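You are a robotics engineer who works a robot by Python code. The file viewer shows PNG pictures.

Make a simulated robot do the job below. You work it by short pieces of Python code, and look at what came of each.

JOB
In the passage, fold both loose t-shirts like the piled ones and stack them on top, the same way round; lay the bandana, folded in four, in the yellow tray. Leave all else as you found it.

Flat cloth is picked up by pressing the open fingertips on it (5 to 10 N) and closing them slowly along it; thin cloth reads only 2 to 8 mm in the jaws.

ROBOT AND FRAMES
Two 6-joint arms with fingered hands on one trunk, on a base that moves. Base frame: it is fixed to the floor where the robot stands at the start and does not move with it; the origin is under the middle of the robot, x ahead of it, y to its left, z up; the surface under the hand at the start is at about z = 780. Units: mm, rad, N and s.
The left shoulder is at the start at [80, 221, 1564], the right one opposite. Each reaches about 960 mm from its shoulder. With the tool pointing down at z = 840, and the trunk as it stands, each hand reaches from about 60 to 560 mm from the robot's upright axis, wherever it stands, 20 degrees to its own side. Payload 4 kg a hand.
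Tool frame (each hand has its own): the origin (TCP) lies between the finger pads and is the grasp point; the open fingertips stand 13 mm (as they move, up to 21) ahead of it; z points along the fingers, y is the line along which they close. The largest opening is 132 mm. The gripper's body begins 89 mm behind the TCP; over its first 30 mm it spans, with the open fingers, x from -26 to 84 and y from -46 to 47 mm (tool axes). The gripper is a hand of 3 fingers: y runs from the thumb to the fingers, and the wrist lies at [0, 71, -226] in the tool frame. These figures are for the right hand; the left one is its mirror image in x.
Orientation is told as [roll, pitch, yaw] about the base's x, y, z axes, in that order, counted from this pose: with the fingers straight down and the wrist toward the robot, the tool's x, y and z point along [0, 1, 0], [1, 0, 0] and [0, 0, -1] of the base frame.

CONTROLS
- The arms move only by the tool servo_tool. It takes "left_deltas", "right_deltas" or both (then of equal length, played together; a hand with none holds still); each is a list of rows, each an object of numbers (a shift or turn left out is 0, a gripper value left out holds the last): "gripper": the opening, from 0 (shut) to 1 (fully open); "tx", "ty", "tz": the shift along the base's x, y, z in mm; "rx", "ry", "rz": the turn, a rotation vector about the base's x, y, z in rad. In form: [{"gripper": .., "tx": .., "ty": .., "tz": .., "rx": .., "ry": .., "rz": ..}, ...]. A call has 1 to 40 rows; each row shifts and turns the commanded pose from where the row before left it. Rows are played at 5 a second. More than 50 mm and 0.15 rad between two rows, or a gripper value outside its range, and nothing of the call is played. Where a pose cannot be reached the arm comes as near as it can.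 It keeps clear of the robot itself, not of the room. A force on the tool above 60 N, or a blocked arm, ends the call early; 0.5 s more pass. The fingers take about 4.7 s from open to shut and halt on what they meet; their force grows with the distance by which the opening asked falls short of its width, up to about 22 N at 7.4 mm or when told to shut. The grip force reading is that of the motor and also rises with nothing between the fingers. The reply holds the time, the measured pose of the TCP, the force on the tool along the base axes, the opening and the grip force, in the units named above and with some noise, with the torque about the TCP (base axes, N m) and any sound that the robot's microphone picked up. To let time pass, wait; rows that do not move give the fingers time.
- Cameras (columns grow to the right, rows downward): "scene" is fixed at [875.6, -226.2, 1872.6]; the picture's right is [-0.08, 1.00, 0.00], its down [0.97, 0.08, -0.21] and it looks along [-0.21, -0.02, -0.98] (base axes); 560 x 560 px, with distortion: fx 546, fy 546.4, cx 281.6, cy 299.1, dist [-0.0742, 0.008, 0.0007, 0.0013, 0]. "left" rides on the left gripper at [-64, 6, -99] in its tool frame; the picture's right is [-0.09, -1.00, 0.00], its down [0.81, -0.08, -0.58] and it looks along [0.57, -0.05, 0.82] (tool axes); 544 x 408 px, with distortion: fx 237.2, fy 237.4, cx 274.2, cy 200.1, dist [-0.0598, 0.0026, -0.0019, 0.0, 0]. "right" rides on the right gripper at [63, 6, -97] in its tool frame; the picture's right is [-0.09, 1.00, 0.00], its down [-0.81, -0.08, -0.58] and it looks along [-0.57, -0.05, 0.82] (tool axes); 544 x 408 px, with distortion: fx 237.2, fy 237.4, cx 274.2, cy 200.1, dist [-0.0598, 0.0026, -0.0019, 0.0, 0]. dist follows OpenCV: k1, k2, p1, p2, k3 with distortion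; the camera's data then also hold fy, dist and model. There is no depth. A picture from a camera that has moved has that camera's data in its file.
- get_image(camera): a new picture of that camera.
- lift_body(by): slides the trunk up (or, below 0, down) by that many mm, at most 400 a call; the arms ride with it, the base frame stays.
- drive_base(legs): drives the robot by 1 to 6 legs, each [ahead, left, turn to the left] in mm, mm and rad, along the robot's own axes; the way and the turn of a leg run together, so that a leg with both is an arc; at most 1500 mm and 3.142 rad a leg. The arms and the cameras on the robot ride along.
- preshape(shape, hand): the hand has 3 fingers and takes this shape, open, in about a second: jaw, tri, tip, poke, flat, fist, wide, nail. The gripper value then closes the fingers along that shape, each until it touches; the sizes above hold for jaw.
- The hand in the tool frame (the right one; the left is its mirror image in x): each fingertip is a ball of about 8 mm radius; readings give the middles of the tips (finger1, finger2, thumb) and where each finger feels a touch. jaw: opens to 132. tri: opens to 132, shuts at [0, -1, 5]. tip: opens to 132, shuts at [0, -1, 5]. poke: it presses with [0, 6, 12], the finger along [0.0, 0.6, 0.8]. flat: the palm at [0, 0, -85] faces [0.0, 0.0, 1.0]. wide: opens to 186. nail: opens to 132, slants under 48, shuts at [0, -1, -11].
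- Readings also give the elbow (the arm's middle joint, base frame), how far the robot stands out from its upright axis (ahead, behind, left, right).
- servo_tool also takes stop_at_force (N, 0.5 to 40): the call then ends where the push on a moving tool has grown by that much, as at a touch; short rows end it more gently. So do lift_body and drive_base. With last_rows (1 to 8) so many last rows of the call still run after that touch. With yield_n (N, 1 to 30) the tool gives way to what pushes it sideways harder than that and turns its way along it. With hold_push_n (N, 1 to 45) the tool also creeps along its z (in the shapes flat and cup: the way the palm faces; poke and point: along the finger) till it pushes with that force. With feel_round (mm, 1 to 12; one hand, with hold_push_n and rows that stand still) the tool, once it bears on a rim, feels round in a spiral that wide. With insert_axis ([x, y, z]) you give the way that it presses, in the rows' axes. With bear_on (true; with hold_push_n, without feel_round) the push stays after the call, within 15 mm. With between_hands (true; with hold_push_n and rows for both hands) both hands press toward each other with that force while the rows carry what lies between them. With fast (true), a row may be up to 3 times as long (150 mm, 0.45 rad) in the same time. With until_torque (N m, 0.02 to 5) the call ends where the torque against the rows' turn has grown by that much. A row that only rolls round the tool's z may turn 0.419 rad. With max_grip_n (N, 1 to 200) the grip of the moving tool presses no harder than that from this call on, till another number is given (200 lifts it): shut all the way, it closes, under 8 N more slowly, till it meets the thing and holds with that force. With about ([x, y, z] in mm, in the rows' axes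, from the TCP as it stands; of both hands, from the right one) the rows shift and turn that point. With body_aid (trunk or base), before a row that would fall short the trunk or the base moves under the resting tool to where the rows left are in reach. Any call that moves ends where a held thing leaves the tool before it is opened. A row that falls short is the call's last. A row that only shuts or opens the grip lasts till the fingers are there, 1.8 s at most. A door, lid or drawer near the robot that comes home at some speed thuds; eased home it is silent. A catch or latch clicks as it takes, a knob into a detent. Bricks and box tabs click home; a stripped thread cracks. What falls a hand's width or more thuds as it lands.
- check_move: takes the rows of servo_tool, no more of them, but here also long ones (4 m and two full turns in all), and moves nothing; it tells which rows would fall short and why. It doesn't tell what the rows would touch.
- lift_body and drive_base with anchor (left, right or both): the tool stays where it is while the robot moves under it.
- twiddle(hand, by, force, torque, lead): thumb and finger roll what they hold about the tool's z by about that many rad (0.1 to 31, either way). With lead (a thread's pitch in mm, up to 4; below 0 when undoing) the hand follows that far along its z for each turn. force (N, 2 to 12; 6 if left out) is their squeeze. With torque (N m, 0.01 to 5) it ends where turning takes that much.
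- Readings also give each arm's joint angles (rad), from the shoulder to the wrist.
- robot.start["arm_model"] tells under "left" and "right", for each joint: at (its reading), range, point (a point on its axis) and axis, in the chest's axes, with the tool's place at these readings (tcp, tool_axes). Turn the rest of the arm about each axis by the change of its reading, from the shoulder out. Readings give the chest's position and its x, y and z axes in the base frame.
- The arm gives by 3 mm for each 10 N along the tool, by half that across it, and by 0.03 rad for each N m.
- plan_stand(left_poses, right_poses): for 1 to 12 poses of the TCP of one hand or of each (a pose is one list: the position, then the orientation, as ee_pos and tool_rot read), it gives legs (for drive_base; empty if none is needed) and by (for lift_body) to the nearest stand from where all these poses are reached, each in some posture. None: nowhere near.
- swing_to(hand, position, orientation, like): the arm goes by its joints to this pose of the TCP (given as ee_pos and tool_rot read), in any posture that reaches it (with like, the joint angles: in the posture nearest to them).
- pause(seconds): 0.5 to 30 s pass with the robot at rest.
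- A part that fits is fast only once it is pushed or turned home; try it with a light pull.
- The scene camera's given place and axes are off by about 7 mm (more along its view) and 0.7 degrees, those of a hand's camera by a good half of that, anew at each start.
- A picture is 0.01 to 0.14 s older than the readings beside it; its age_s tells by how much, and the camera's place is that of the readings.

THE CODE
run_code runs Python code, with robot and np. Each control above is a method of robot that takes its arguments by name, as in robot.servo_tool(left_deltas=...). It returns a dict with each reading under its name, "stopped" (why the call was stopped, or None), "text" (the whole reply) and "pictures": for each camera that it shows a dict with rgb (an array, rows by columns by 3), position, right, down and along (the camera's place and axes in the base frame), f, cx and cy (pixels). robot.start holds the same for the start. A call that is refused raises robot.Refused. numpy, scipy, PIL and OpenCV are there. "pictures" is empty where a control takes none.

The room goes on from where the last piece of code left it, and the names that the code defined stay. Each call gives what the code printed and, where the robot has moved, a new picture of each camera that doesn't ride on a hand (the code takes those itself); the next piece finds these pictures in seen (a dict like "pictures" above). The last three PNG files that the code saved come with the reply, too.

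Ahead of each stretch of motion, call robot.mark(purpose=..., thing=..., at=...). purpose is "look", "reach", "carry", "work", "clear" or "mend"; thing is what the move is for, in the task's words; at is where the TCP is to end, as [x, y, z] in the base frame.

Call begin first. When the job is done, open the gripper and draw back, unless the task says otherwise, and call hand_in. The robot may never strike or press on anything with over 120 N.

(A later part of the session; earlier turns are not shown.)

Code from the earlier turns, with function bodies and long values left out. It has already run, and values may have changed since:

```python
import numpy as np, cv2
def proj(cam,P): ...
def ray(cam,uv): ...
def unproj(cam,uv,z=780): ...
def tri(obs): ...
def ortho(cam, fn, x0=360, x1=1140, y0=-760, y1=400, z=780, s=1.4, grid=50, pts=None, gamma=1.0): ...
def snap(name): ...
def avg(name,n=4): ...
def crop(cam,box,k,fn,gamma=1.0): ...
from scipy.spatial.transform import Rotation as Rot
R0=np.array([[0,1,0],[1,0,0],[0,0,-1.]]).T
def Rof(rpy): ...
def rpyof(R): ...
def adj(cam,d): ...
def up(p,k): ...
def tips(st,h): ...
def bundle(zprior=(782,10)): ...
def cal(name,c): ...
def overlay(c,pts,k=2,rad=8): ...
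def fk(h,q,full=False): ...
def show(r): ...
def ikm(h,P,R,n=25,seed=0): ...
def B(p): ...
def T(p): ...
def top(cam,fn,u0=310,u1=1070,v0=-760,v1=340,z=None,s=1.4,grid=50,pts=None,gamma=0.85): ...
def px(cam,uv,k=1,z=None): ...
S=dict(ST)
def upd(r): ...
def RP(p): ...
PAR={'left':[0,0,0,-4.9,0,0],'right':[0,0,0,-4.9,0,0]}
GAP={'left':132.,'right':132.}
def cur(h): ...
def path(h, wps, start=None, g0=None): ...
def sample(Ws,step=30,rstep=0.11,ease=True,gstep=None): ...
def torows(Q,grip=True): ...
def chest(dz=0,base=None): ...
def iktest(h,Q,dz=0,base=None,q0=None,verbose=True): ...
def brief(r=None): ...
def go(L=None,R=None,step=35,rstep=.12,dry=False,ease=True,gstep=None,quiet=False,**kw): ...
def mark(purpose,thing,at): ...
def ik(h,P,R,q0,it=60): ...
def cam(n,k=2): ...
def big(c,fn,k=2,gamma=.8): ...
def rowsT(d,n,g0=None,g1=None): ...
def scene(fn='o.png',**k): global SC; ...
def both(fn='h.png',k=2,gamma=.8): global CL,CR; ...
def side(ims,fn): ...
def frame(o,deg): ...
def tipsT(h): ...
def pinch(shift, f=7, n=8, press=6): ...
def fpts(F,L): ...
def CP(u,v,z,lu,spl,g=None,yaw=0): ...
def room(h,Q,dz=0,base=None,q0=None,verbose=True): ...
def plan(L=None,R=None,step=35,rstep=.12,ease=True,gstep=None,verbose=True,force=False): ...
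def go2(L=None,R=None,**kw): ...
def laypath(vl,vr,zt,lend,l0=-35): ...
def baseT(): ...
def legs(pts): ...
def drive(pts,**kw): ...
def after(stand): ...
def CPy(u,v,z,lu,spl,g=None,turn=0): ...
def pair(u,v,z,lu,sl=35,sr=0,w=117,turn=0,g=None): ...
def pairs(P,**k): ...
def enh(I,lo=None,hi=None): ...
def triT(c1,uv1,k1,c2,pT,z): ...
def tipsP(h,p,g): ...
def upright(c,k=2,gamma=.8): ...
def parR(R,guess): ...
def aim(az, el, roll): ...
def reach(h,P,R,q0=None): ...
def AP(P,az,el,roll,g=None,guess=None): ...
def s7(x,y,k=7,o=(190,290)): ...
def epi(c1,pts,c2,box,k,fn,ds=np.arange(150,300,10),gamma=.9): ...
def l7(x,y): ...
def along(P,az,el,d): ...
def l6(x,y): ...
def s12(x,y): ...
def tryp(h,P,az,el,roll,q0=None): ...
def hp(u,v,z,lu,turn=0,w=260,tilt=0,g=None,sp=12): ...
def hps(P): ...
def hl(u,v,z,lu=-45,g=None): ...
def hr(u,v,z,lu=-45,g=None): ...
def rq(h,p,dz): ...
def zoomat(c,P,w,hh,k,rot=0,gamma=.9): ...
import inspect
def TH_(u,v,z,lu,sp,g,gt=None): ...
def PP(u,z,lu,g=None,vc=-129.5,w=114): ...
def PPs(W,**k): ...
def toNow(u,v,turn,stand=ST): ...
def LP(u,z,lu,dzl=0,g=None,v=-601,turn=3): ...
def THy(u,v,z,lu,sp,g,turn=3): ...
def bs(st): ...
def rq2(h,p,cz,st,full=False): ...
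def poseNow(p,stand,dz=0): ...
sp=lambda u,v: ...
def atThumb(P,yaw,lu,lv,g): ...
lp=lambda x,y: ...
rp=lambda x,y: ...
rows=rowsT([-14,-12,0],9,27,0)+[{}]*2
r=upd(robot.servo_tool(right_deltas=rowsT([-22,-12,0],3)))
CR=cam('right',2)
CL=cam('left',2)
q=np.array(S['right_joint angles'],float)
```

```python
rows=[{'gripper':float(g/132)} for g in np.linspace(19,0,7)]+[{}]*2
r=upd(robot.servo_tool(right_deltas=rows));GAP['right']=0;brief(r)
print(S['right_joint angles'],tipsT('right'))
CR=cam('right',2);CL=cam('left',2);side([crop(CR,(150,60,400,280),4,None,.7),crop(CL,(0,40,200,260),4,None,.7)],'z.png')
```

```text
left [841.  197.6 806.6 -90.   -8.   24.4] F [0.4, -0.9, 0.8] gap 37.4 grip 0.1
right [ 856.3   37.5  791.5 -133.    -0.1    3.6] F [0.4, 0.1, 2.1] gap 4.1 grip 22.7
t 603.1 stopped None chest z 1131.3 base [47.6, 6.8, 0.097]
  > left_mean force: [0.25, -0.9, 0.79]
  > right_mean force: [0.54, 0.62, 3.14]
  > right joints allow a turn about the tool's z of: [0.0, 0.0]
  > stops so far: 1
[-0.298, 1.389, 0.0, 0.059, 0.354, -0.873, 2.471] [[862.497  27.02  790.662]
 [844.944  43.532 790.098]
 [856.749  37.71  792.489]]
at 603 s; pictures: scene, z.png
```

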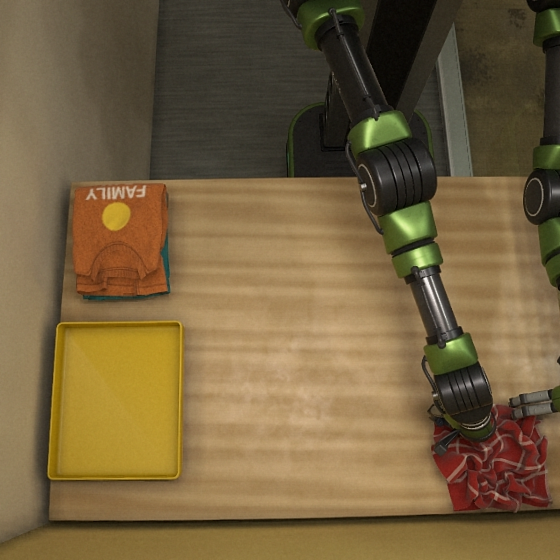

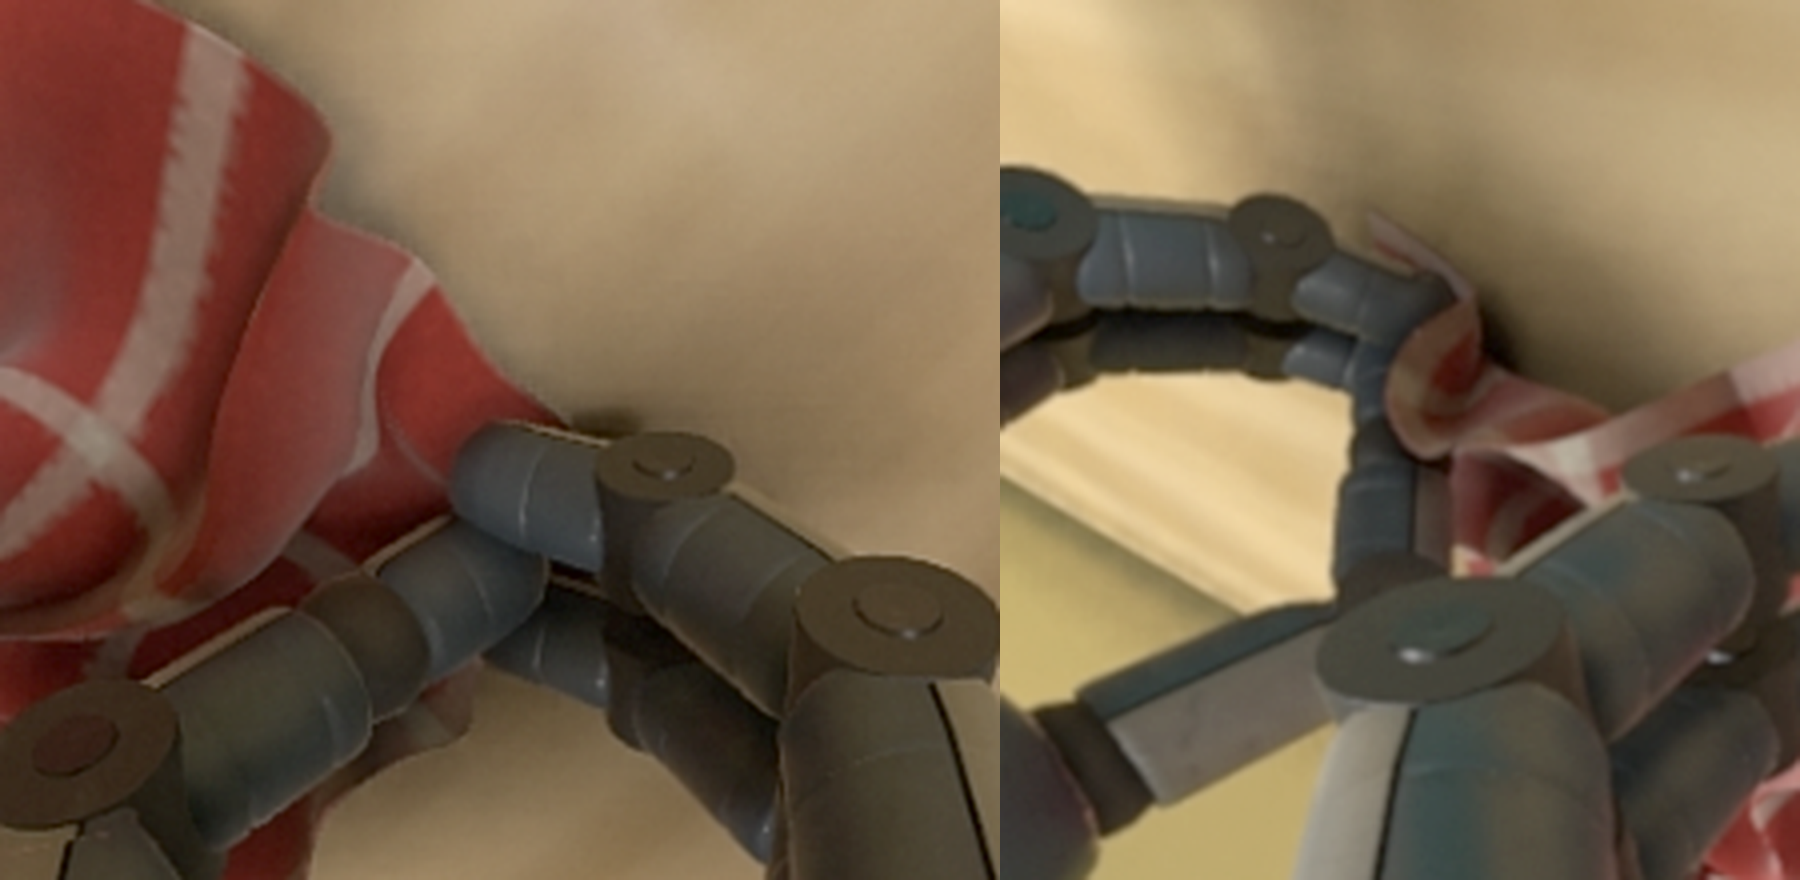

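```python
r=upd(robot.servo_tool(left_deltas=[{}]*4,hold_push_n=3.5,bear_on=True));print(cur('left'),S['left_contact_force'],tipsT('left')[2])
print(robot.check_move(right_deltas=rowsT([0,0,20],3))['text'].split('\n')[0][:300])
print(robot.check_move(right_deltas=rowsT([3,1,20],3))['text'].split('\n')[0][:300])
```

```text
[841.648 197.531 805.7   -89.978  -8.088  24.205] [0.1, 0.2, 3.5] [842.448 220.71  790.45 ]
every row is in reach
every row is in reach
at 604 s; pictures: scene
```

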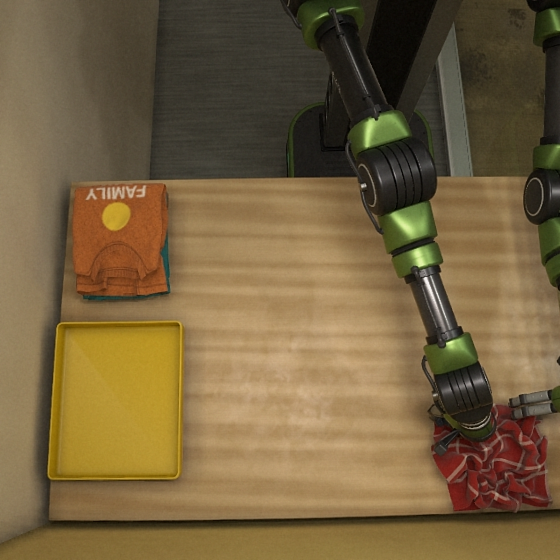

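```python
mark('work','bandana, pull its near edge straight',[810,-80,815])
r=upd(robot.servo_tool(right_deltas=rowsT([2.5,1,22],3)));brief(r)
q0=np.array(S['right_joint angles'],float);print(q0)
C,A=chest()
tg=[835,-10,818,-133,-2,0,0]
q1,e,er=ik('right',A.T@(B(tg[:3])-C),A.T@RP(tg),q0+[0,-.3,0,.7,0,-.4,0],200);print(q1.round(2),e,er)
for t in np.linspace(0,1,7):
    o=fk('right',q0+(q1-q0)*t,True);print(T(C+A@o[0]).round(1) if np.shape(o[0])==(3,) else o[0].shape,T(C+A@o[2][3]).round())
CR=cam('right',2);CL=cam('left',2);side([crop(CR,(150,60,400,280),4,None,.7),crop(CL,(0,40,200,260),4,None,.7)],'z.png')
print(S.get('right_ee_pos'),S.get('right_tool_rot'));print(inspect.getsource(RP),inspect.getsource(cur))
```

```text
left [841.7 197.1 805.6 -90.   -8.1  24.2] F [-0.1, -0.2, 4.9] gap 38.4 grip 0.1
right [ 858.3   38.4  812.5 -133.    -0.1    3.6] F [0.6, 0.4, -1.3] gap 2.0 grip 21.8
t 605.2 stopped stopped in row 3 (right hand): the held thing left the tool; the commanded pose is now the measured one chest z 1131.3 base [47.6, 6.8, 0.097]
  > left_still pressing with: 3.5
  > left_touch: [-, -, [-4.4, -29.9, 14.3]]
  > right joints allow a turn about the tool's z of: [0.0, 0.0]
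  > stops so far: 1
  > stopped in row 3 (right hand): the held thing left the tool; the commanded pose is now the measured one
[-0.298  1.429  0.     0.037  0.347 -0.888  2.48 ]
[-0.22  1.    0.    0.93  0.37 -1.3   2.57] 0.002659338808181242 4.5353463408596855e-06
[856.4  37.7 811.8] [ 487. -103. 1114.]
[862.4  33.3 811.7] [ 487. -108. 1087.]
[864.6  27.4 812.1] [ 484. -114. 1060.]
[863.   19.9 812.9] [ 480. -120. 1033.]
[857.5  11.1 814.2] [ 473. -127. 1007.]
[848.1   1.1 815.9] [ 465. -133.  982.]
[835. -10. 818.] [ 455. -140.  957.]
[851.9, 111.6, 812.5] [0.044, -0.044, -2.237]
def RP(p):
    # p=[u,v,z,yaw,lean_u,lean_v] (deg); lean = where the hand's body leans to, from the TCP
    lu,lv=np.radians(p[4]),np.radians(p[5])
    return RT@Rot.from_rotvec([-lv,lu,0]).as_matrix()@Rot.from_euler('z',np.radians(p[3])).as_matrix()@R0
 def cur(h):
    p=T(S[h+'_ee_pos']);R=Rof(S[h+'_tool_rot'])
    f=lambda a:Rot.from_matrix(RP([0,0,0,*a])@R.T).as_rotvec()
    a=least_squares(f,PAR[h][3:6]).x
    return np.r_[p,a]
at 605 s; pictures: scene, z.png
```

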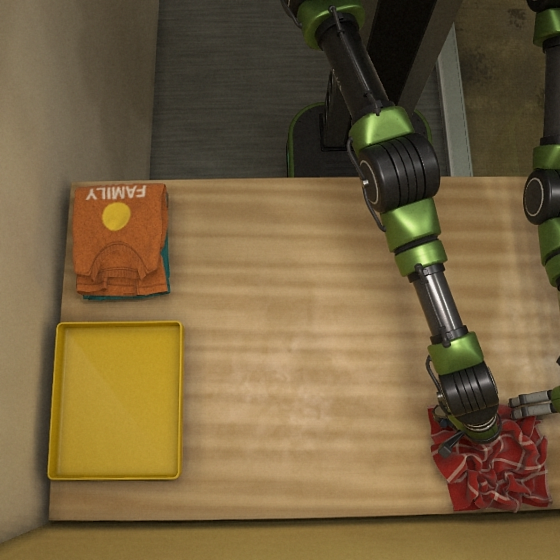

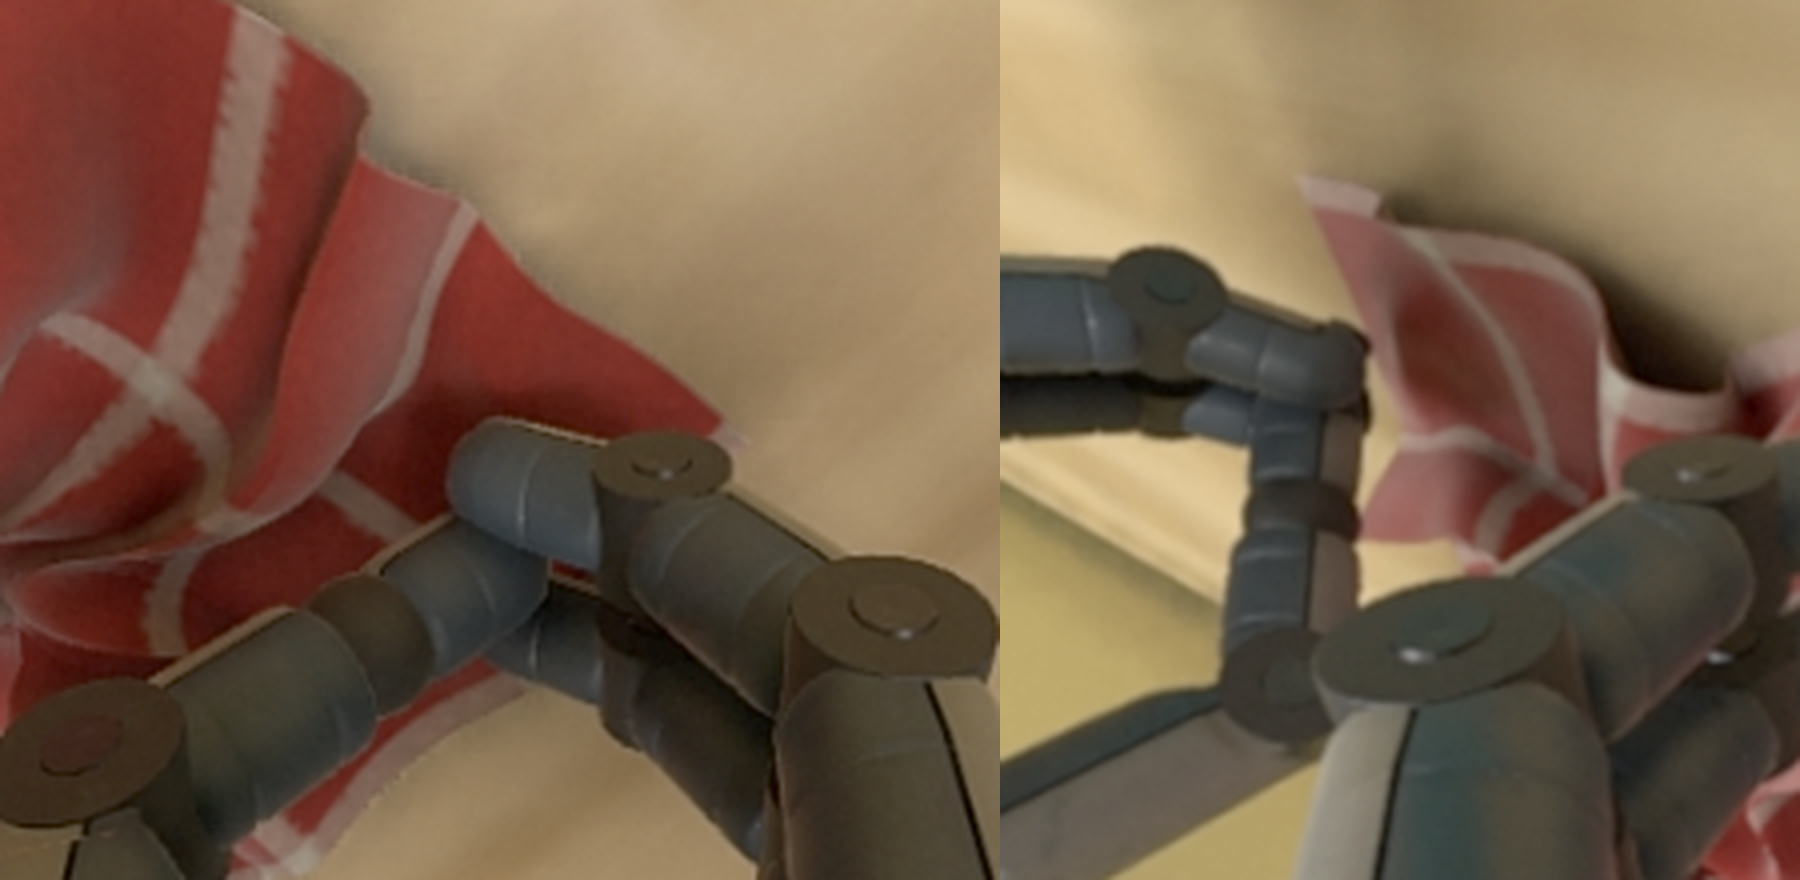

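```python
rp=lambda x,y: np.array([150,60])+up((x,y),4)
for p in((750,442),(700,392),(555,305),(478,205),(520,695),(310,875)): print(p,px(CR,rp(*p),1,783).round(1))
SC=cam('scene',4);top(SC,'s.png',u0=780,u1=1060,v0=-40,v1=280,z=785,s=3.5,grid=25,gamma=.7)
print(S.get('right_tool_rot'))
```

```text
(750, 442) [828.3   7.3 783. ]
(700, 392) [840.8   6.9 783. ]
(555, 305) [867.   11.9 783. ]
(478, 205) [884.6   8.7 783. ]
(520, 695) [821.2  69.4 783. ]
(310, 875) [821.7 135.7 783. ]
[0.044, -0.044, -2.237]
at 605 s; pictures: s.png
```

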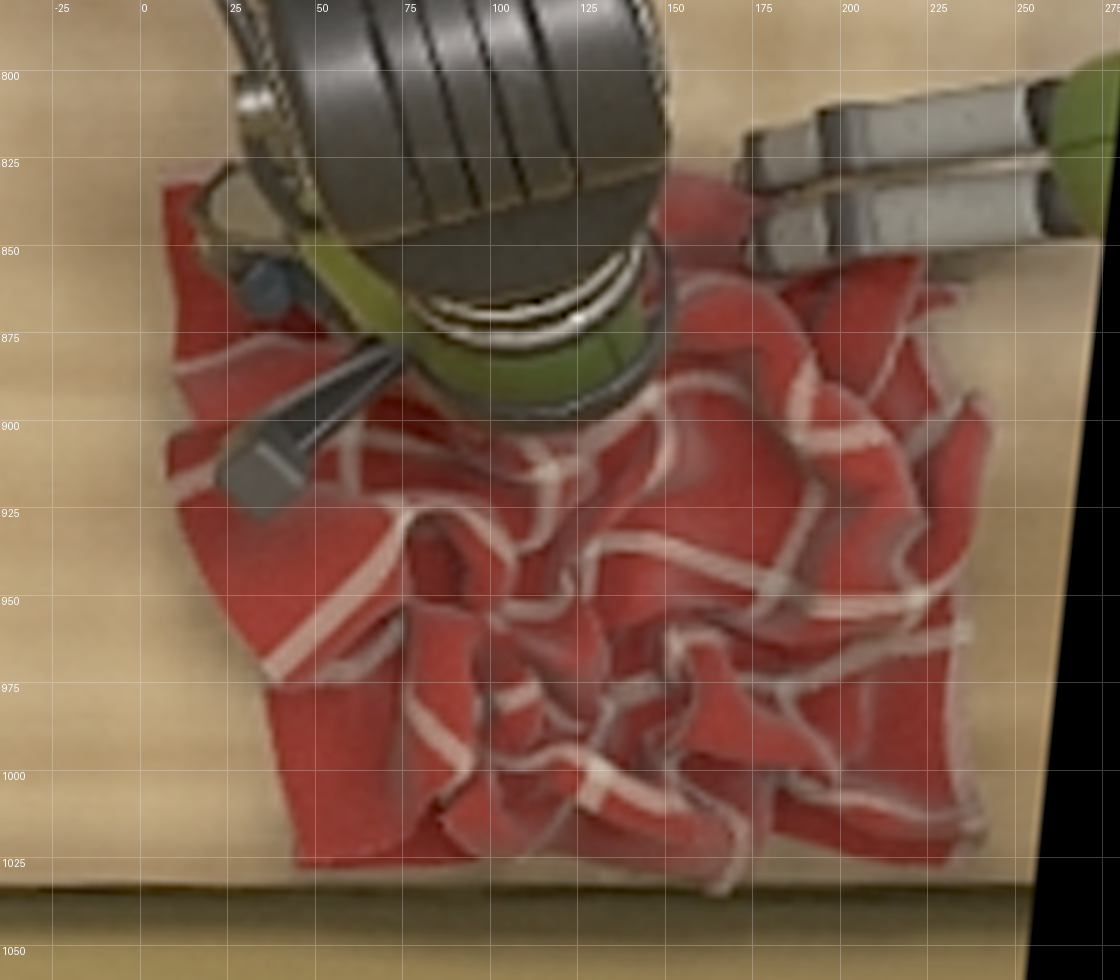

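```python
mark('mend','bandana, right corner',[855,36,796])
tg=[850,31,814,-133,-6.5,0,0]
C,A=chest();q0=np.array(S['right_joint angles'],float)
q1,e,er=ik('right',A.T@(B(tg[:3])-C),A.T@RP(tg),q0+[0,-.3,0,.7,0,-.4,0],200);print(q1.round(2),e,er)
for t in np.linspace(0,1,5): print(T(C+A@fk('right',q0+(q1-q0)*t,True)[0]).round(1),end=' ')
rpy=Rot.from_matrix(RP(tg)@R0.T).as_euler('xyz')
r=upd(robot.swing_to(hand='right',position=[float(x) for x in B(tg[:3])],orientation=[float(x) for x in rpy],like=[float(x) for x in q1]))
PAR['right']=list(tg[:6]);brief(r);print(S['right_joint angles'])
```

```text
[-0.28  1.02  0.    0.85  0.33 -1.17  2.57] 0.0009611473150161679 1.7366677464838175e-06
[856.4  37.7 811.8] [865.3  40.  810.7] [867.2  39.6 810.6] [862.1  36.6 811.7] [850.  31. 814.] left [841.8 197.  806.  -90.   -7.9  24.1] F [-0.3, -1.3, 4.0] gap 37.7 grip 0.0
right [ 849.2   30.7  813.5 -133.2   -6.3    0.2] F [0.7, 0.7, -0.5] gap 0.0 grip 2.7
t 607.1 stopped None chest z 1131.1 base [47.6, 6.8, 0.097]
  > left_still pressing with: 3.5
  > left_touch: [-, -, [-5.0, -29.2, 15.8]]
  > stops so far: 1
[-0.284, 1.011, 0.0, 0.874, 0.323, -1.175, 2.58]
at 607 s; pictures: scene
```

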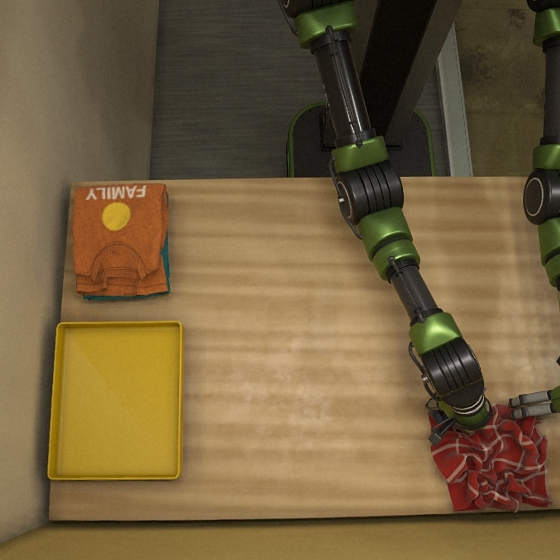

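```python
def atFing(P,yaw,lu,lv,g):
    p=[0,0,0,yaw,lu,lv,g];off=T(RP(p)@np.array([0,(g/2+8),5]));p[:3]=list(np.array(P,float)-off);return p
R=[atFing((838,18,806),-133,-5,-2,20),atFing((841.5,21,798),-133,-4,-4,32),atFing((841.5,21,792.5),-133,-4,-4,32)]
if plan(None,R,step=8,gstep=5.5):
    go2(None,R,step=8,gstep=5.5,quiet=True)
    r=upd(robot.servo_tool(right_deltas=[{}]*3,hold_push_n=4));brief(r);print(tipsT('right'))
    CR=cam('right',2);CL=cam('left',2);side([crop(CR,(150,60,400,280),4,None,.7),crop(CL,(0,40,200,260),4,None,.7)],'z.png')
```

```text
9 rows every row is in reach
right OK bad [] elbow v -124..-120 u 454..465 z>966 | wrist v -30..-20 u 776..794 z>1017 | cam v>-32 | j3>0.69 j5<1.17 j6<2.58
left [841.8 196.9 806.  -90.   -8.   24.1] F [0.5, -1.3, 4.3] gap 38.4 grip 0.0
right [ 858.1   38.8  797.2 -132.9   -4.3   -4. ] F [-0.4, 0.4, 3.9] gap 31.3 grip 0.0
t 610.6 stopped None chest z 1131.1 base [47.6, 6.8, 0.097]
  > left_mean force: [0.29, -1.47, 3.86]
  > left_still pressing with: 3.5
  > left_touch: [-, -, [-4.5, -30.9, 13.8]]
  > right_mean force: [0.12, 0.32, 1.62]
  > right joints allow a turn about the tool's z of: [0.349, -0.349]
  > stops so far: 1
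[[850.783  14.374 789.989]
 [834.179  30.874 789.201]
 [874.76   57.085 796.236]]
at 611 s; pictures: scene, z.png
```

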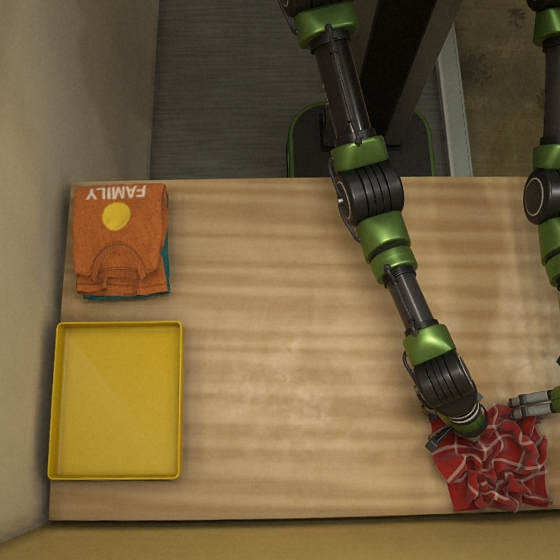

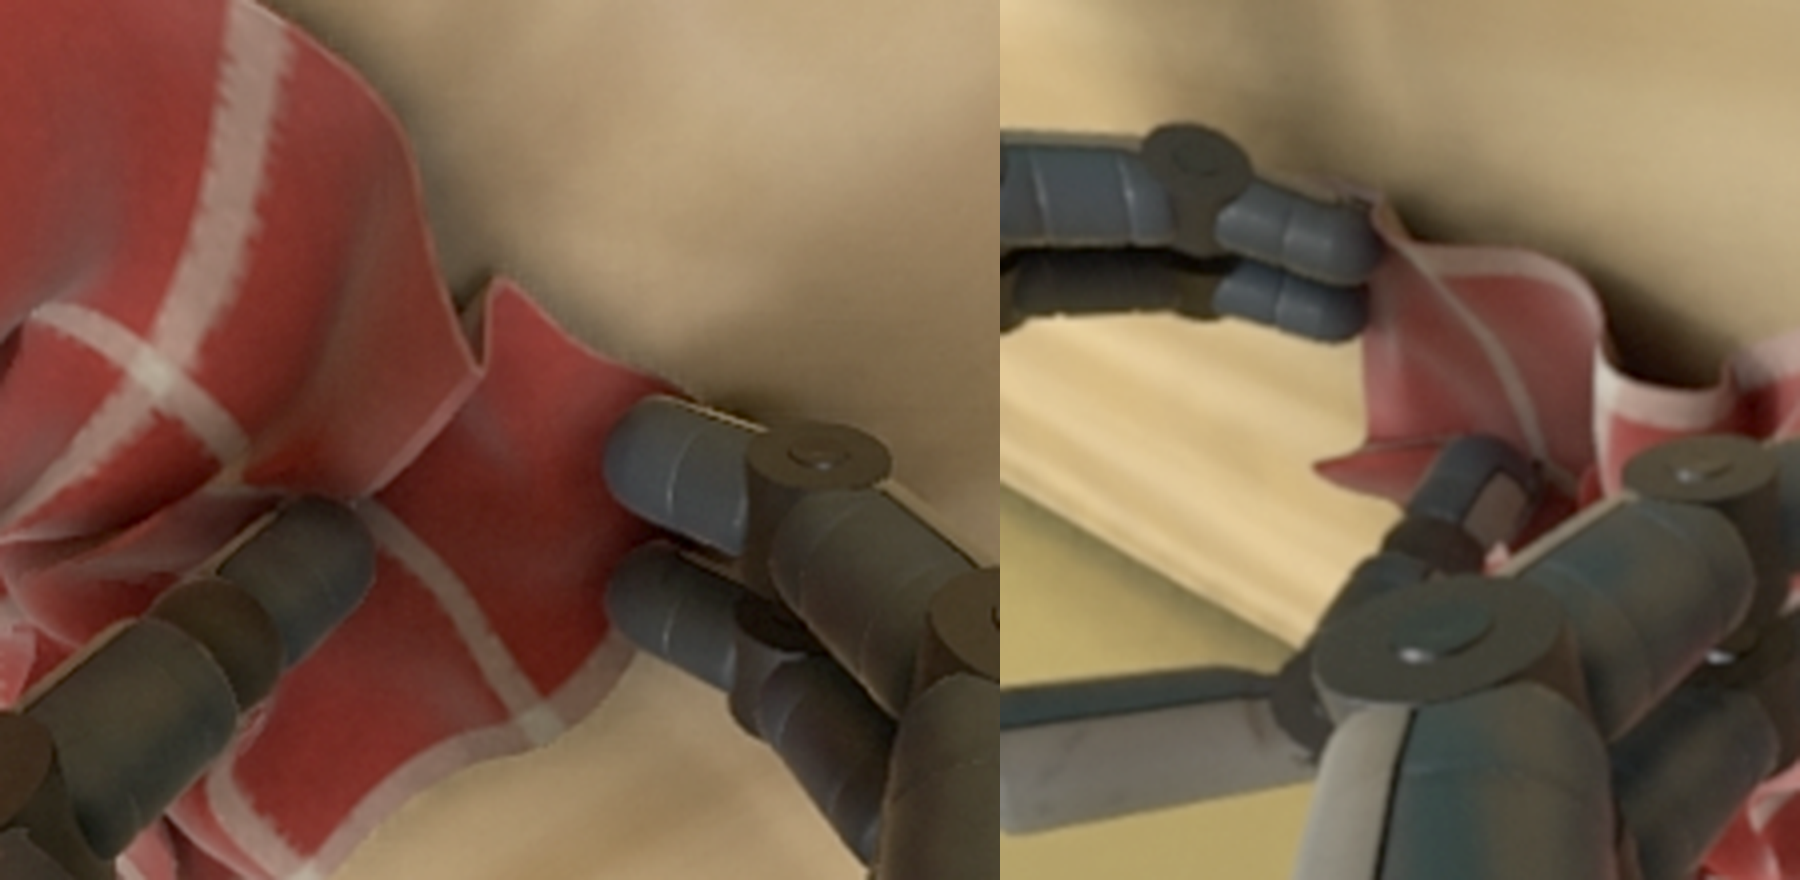

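```python
mark('work','bandana, draw its near edge straight and nearer',[790,-38,797])
r=upd(robot.servo_tool(left_deltas=rowsT([-62,-6,0],10),right_deltas=rowsT([-66,-78,0],10),hold_push_n=3.5));brief(r)
print(tipsT('left'),tipsT('right'))
both('b.png')
SC=cam('scene',3);top(SC,'s.png',u0=700,u1=1060,v0=-140,v1=280,z=785,s=2.6,grid=25,gamma=.7)
```

```text
left [780.5 191.4 805.4 -90.   -8.2  24. ] F [2.9, -0.8, 5.7] gap 38.8 grip 0.1
right [ 793.1  -37.8  797.3 -133.    -4.4   -4. ] F [1.7, 2.8, 8.0] gap 31.3 grip 0.2
t 613.2 stopped None chest z 1131.1 base [47.6, 6.8, 0.097]
  > left_touch: [-, -, [-4.6, -30.6, 13.5]]
  > left joints allow a turn about the tool's z of: [1.396, -0.175]
  > right joints allow a turn about the tool's z of: [0.349, -1.571]
  > stops so far: 1
[[767.923 164.642 809.951]
 [792.345 164.264 811.643]
 [781.338 214.67  790.243]] [[785.657 -63.382 790.025]
 [769.191 -45.714 789.277]
 [809.818 -19.582 796.336]]
at 613 s; pictures: scene, b.png, s.png
```

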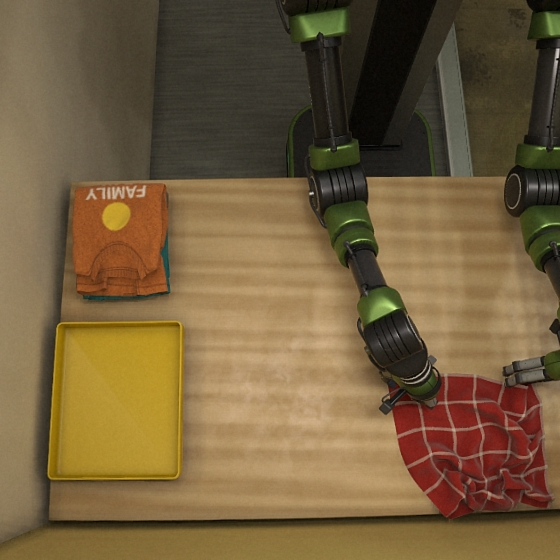

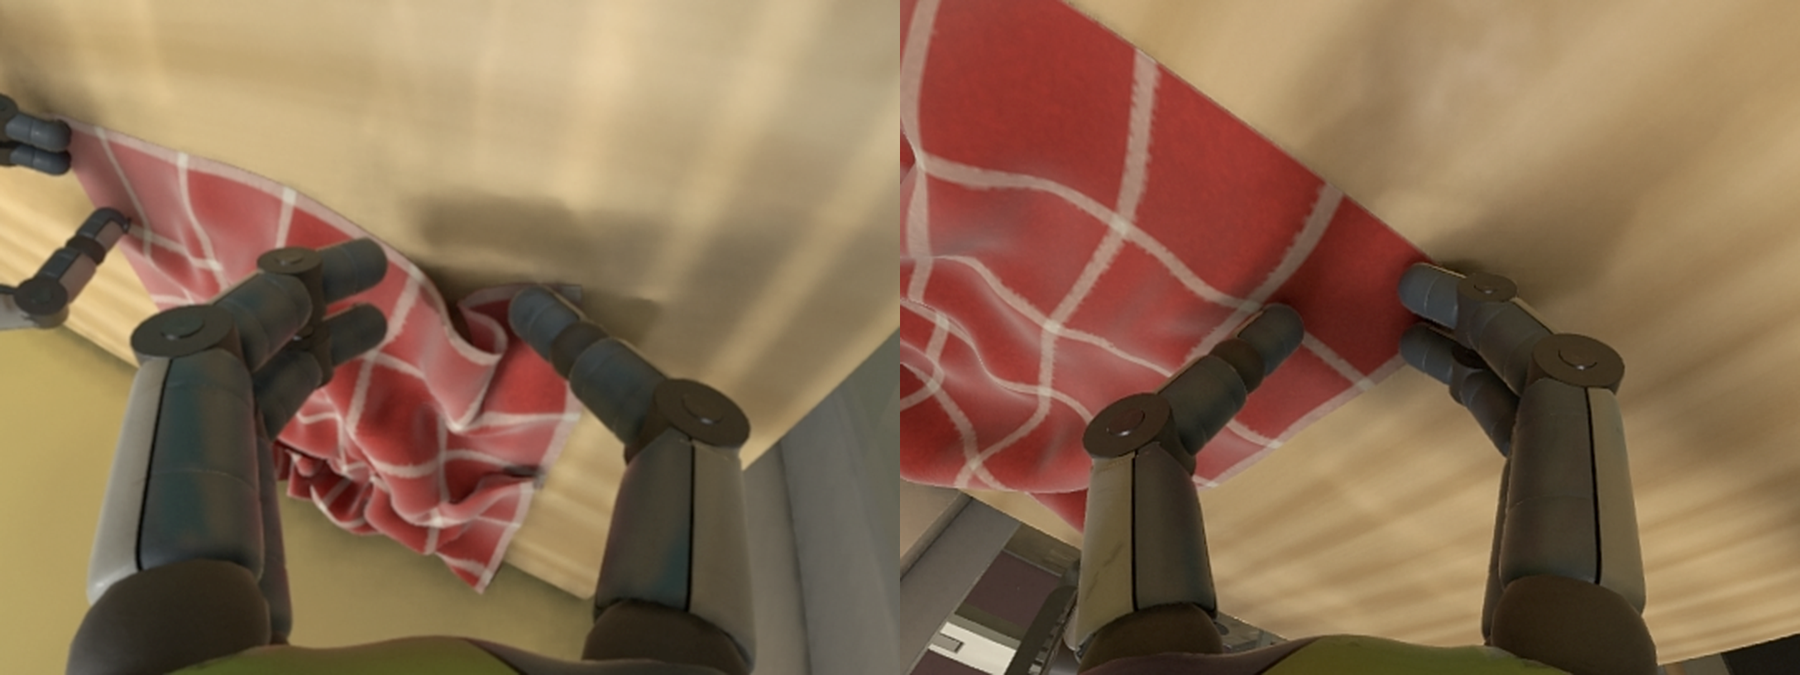

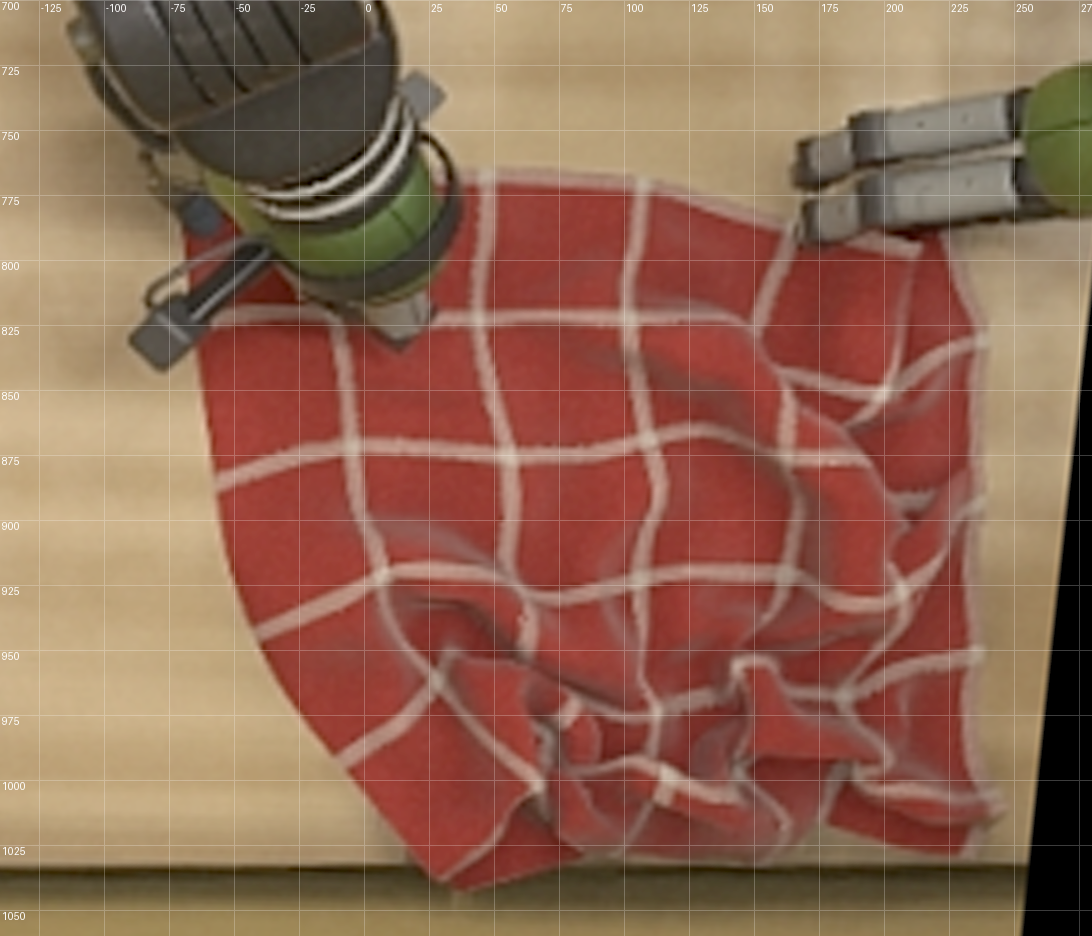

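```python
st=tuple(baseT())
print(T(S['left_elbow']).round(),T(S['right_elbow']).round())
for cz in (1131,1220,1280,1330):
    print(cz,'now L',rq2('left',list(cur('left')),cz,st),'R',rq2('right',list(cur('right')),cz,st))
    for u in (740,700):
        print('   ',u,'L',[(y,rq2('left',atThumb((u,205,790),y,0,0,32),cz,st)) for y in(-45,-65)],'pin',rq2('left',atThumb((u,205,790),-90,-8,24,38),cz,st),'R',rq2('right',[u+12,-112,795,-133,0,0],cz,st))
```

```text
[427. 220. 907.] [ 412. -166.  886.]
1131 now L 1.27/-1.95/-1.64 E[432, 223, 901] R 1.33/-1.40/2.58 E[416, -163, 881]
    740 L [(-45, '-'), (-65, '-')] pin - R 1.49/-1.60/2.56 E[400, -191, 861]
    700 L [(-45, '-'), (-65, '-')] pin - R 1.66/-1.67/2.59 E[374, -192, 837]
1220 now L 1.16/-1.76/-1.58 E[411, 223, 965] R 1.20/-1.22/2.49 E[396, -167, 949]
    740 L [(-45, '-'), (-65, '-')] pin 1.38/-1.86/-1.59 E[378, 219, 933] R 1.37/-1.42/2.47 E[374, -193, 926]
    700 L [(-45, '-'), (-65, '-')] pin 1.56/-1.93/-1.62 E[347, 219, 909] R 1.55/-1.48/2.50 E[342, -195, 903]
1280 now L 1.04/-1.61/-1.54 E[404, 223, 1017] R 1.06/-1.07/2.41 E[390, -168, 1003]
    740 L [(-45, '-'), (-65, '0.61/-1.90/-1.05 E[446, 174, 1076]')] pin 1.27/-1.72/-1.55 E[366, 219, 983] R 1.26/-1.28/2.40 E[364, -194, 978]
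    700 L [(-45, '-'), (-65, '-')] pin 1.46/-1.79/-1.57 E[331, 220, 959] R 1.44/-1.34/2.44 E[328, -196, 954]
1330 now L 0.89/-1.47/-1.50 E[404, 223, 1068] R 0.90/-0.94/2.32 E[392, -167, 1055]
    740 L [(-45, '-'), (-65, '-')] pin 1.15/-1.59/-1.51 E[362, 219, 1030] R 1.12/-1.15/2.33 E[361, -195, 1026]
    700 L [(-45, '0.52/-1.95/-0.69 E[441, 183, 1117]'), (-65, '0.79/-1.91/-1.05 E[406, 178, 1074]')] pin 1.35/-1.66/-1.53 E[324, 220, 1004] R 1.32/-1.22/2.37 E[322, -197, 1000]
at 613 s; pictures: none, as the robot has not moved
```

```python
r=upd(robot.lift_body(by=172,anchor='both'))
for h in('left','right'): PAR[h]=list(cur(h))
brief(r);print(tipsT('left'),tipsT('right'))
```

```text
left [780.1 191.3 805.9 -90.   -8.1  24. ] F [0.7, -0.2, 6.3] gap 37.7 grip 0.0
right [ 792.9  -38.6  797.2 -133.    -4.1   -4. ] F [-0.8, -0.3, 7.8] gap 32.0 grip 0.0
t 616.2 stopped None chest z 1301.9 base [47.6, 6.8, 0.097]
  > left_touch: [-, -, [-5.1, -29.7, 13.7]]
  > stops so far: 1
[[767.521 164.474 810.472]
 [791.946 164.101 812.119]
 [780.89  214.506 790.743]] [[785.458 -64.175 789.972]
 [768.158 -47.527 791.295]
 [809.637 -20.364 796.138]]
at 616 s; pictures: scene
```

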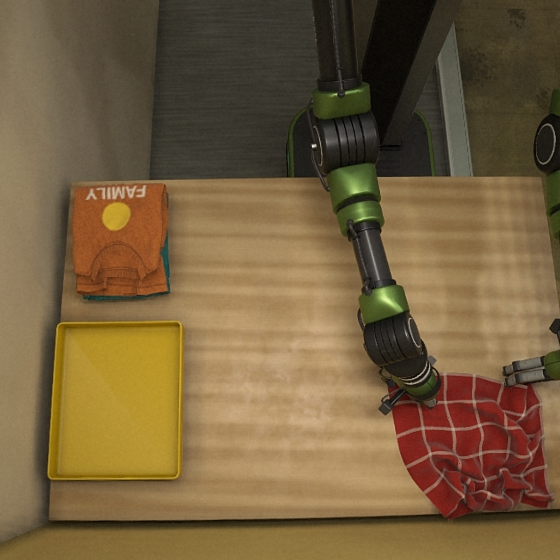

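```python
r=upd(robot.servo_tool(left_deltas=rowsT([-64,-6,0],10),right_deltas=rowsT([-54,-65,0],10),hold_push_n=3.5));brief(r)
print(tipsT('left'),tipsT('right'))
both('b.png')
SC=cam('scene',3);top(SC,'s.png',u0=660,u1=1060,v0=-190,v1=280,z=785,s=2.4,grid=25,gamma=.7)
```

```text
left [717.4 185.4 805.6 -90.1  -8.3  24. ] F [2.7, -1.1, 7.6] gap 37.4 grip 0.0
right [ 739.4 -102.6  797.5 -132.9   -4.3   -4. ] F [1.5, 2.2, 6.2] gap 32.0 grip 0.0
t 618.8 stopped None chest z 1301.8 base [47.6, 6.8, 0.097]
  > left_touch: [-, -, [-4.6, -29.9, 14.3]]
  > left joints allow a turn about the tool's z of: [1.396, -0.698]
  > right joints allow a turn about the tool's z of: [0.524, -1.92]
  > stops so far: 1
[[704.737 158.629 810.129]
 [729.156 158.222 811.866]
 [718.248 208.64  790.443]] [[ 731.156 -128.197  790.035]
 [ 714.731 -111.629  791.478]
 [ 756.141  -84.4    796.536]]
at 619 s; pictures: scene, b.png, s.png
```

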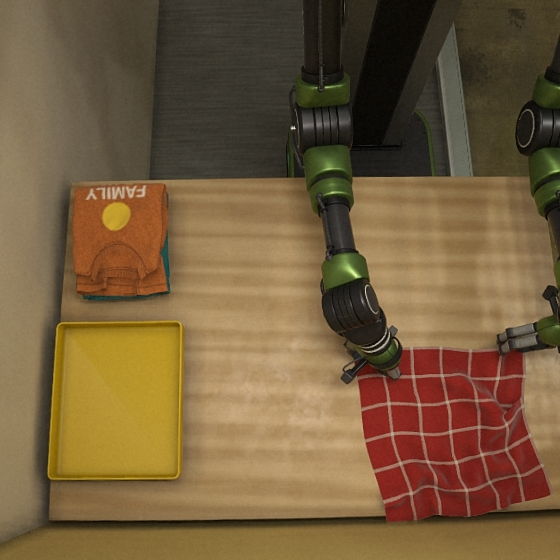

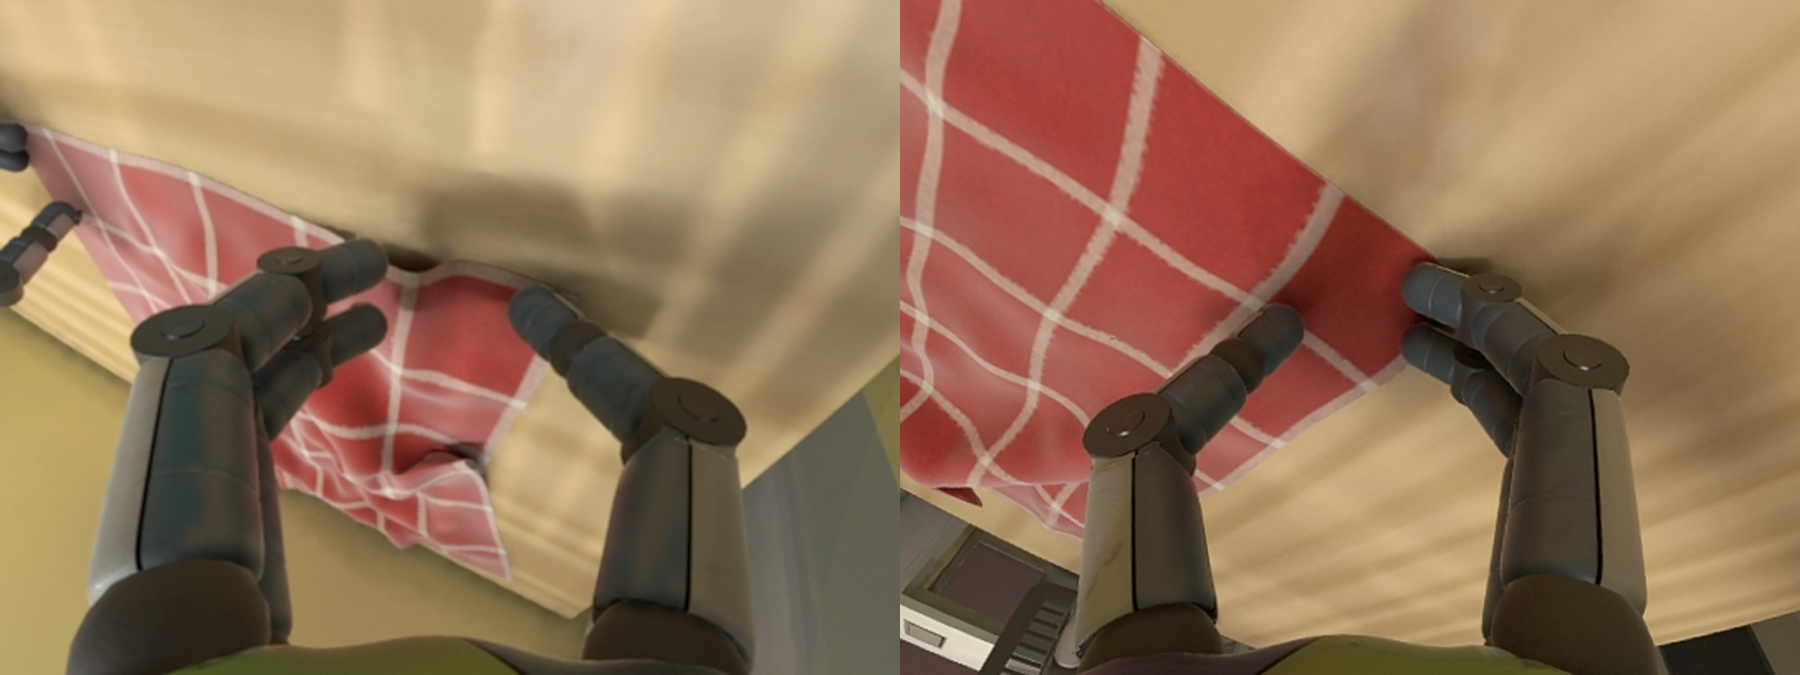

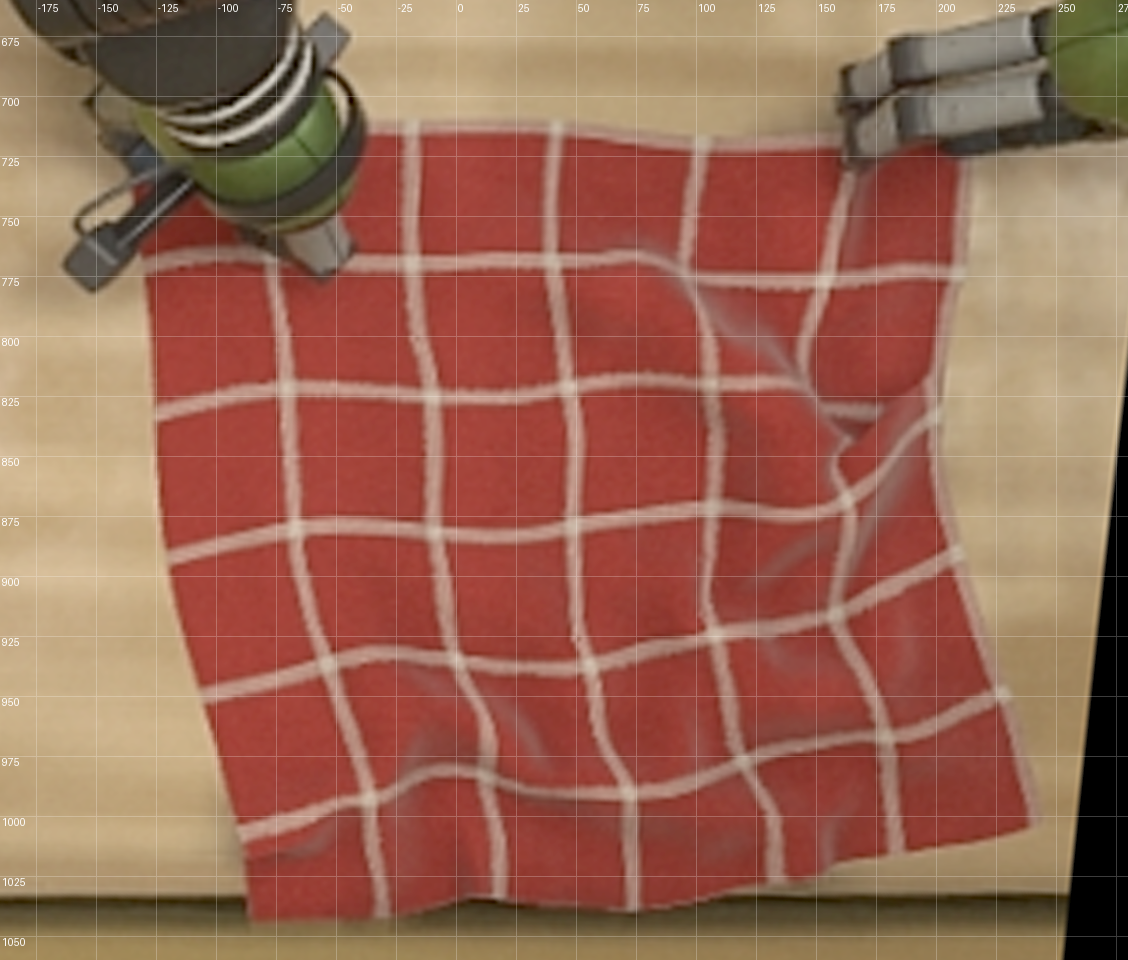

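```python
tl=tipsT('left')[2];tr=tipsT('right')[:2].mean(0)
L=[atThumb(tl,-80,-5,14,37),atThumb(tl,-68,-2,5,36),atThumb(tl,-62,-0.5,-1,35)]
R=[atFing(tr,-133,-3,-2.5,32),atFing(tr,-133,-1.2,-.8,32),atFing(tr,-133,.3,.8,32)]
print(np.round(L[-1],1),np.round(R[-1],1))
if plan(L,R,step=10,rstep=.08):
    mark('reach','bandana, its two near corners',R[-1])
    go2(L,R,step=10,rstep=.08,hold_push_n=5)
    print(tipsT('left'),tipsT('right'))
    CL=cam('left',2);CR=cam('right',2);side([crop(CL,(170,80,390,280),4,None,.7),crop(CR,(170,80,390,280),4,None,.7)],'z.png')
```

```text
[730.7 185.2 794.6 -62.   -0.5  -1.   35. ] [ 739.3 -102.3  795.4 -133.     0.3    0.8   32. ]
11 rows every row is in reach
left OK bad [] elbow v 172..218 u 342..429 z>995 | wrist v 119..212 u 684..762 z>1019 | cam v>141 | j3>0.61 j5<1.89 j6<1.55
right OK bad [] elbow v -201..-192 u 333..352 z>984 | wrist v -170..-151 u 675..692 z>1015 | cam v>-169 | j3>1.21 j5<1.22 j6<2.40
left [729.4 184.9 795.2 -61.8  -0.1  -0.7] F [-0.3, -0.7, 3.2] gap 34.3 grip 0.1
right [ 739.5 -102.9  795.1 -133.     0.3    0.7] F [0.6, 1.3, 4.4] gap 32.6 grip 0.1
t 621.5 stopped None chest z 1301.8 base [47.6, 6.8, 0.097]
  > left joints allow a turn about the tool's z of: [1.92, -0.349]
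  > right joints allow a turn about the tool's z of: [0.524, -1.396]
  > stops so far: 1
[[730.488 156.604 790.059]
 [752.039 168.056 789.428]
 [716.575 208.139 791.163]] [[ 730.697 -128.99   790.457]
 [ 713.518 -113.102  790.341]
 [ 756.059  -84.936  791.305]]
at 622 s; pictures: scene, z.png
```

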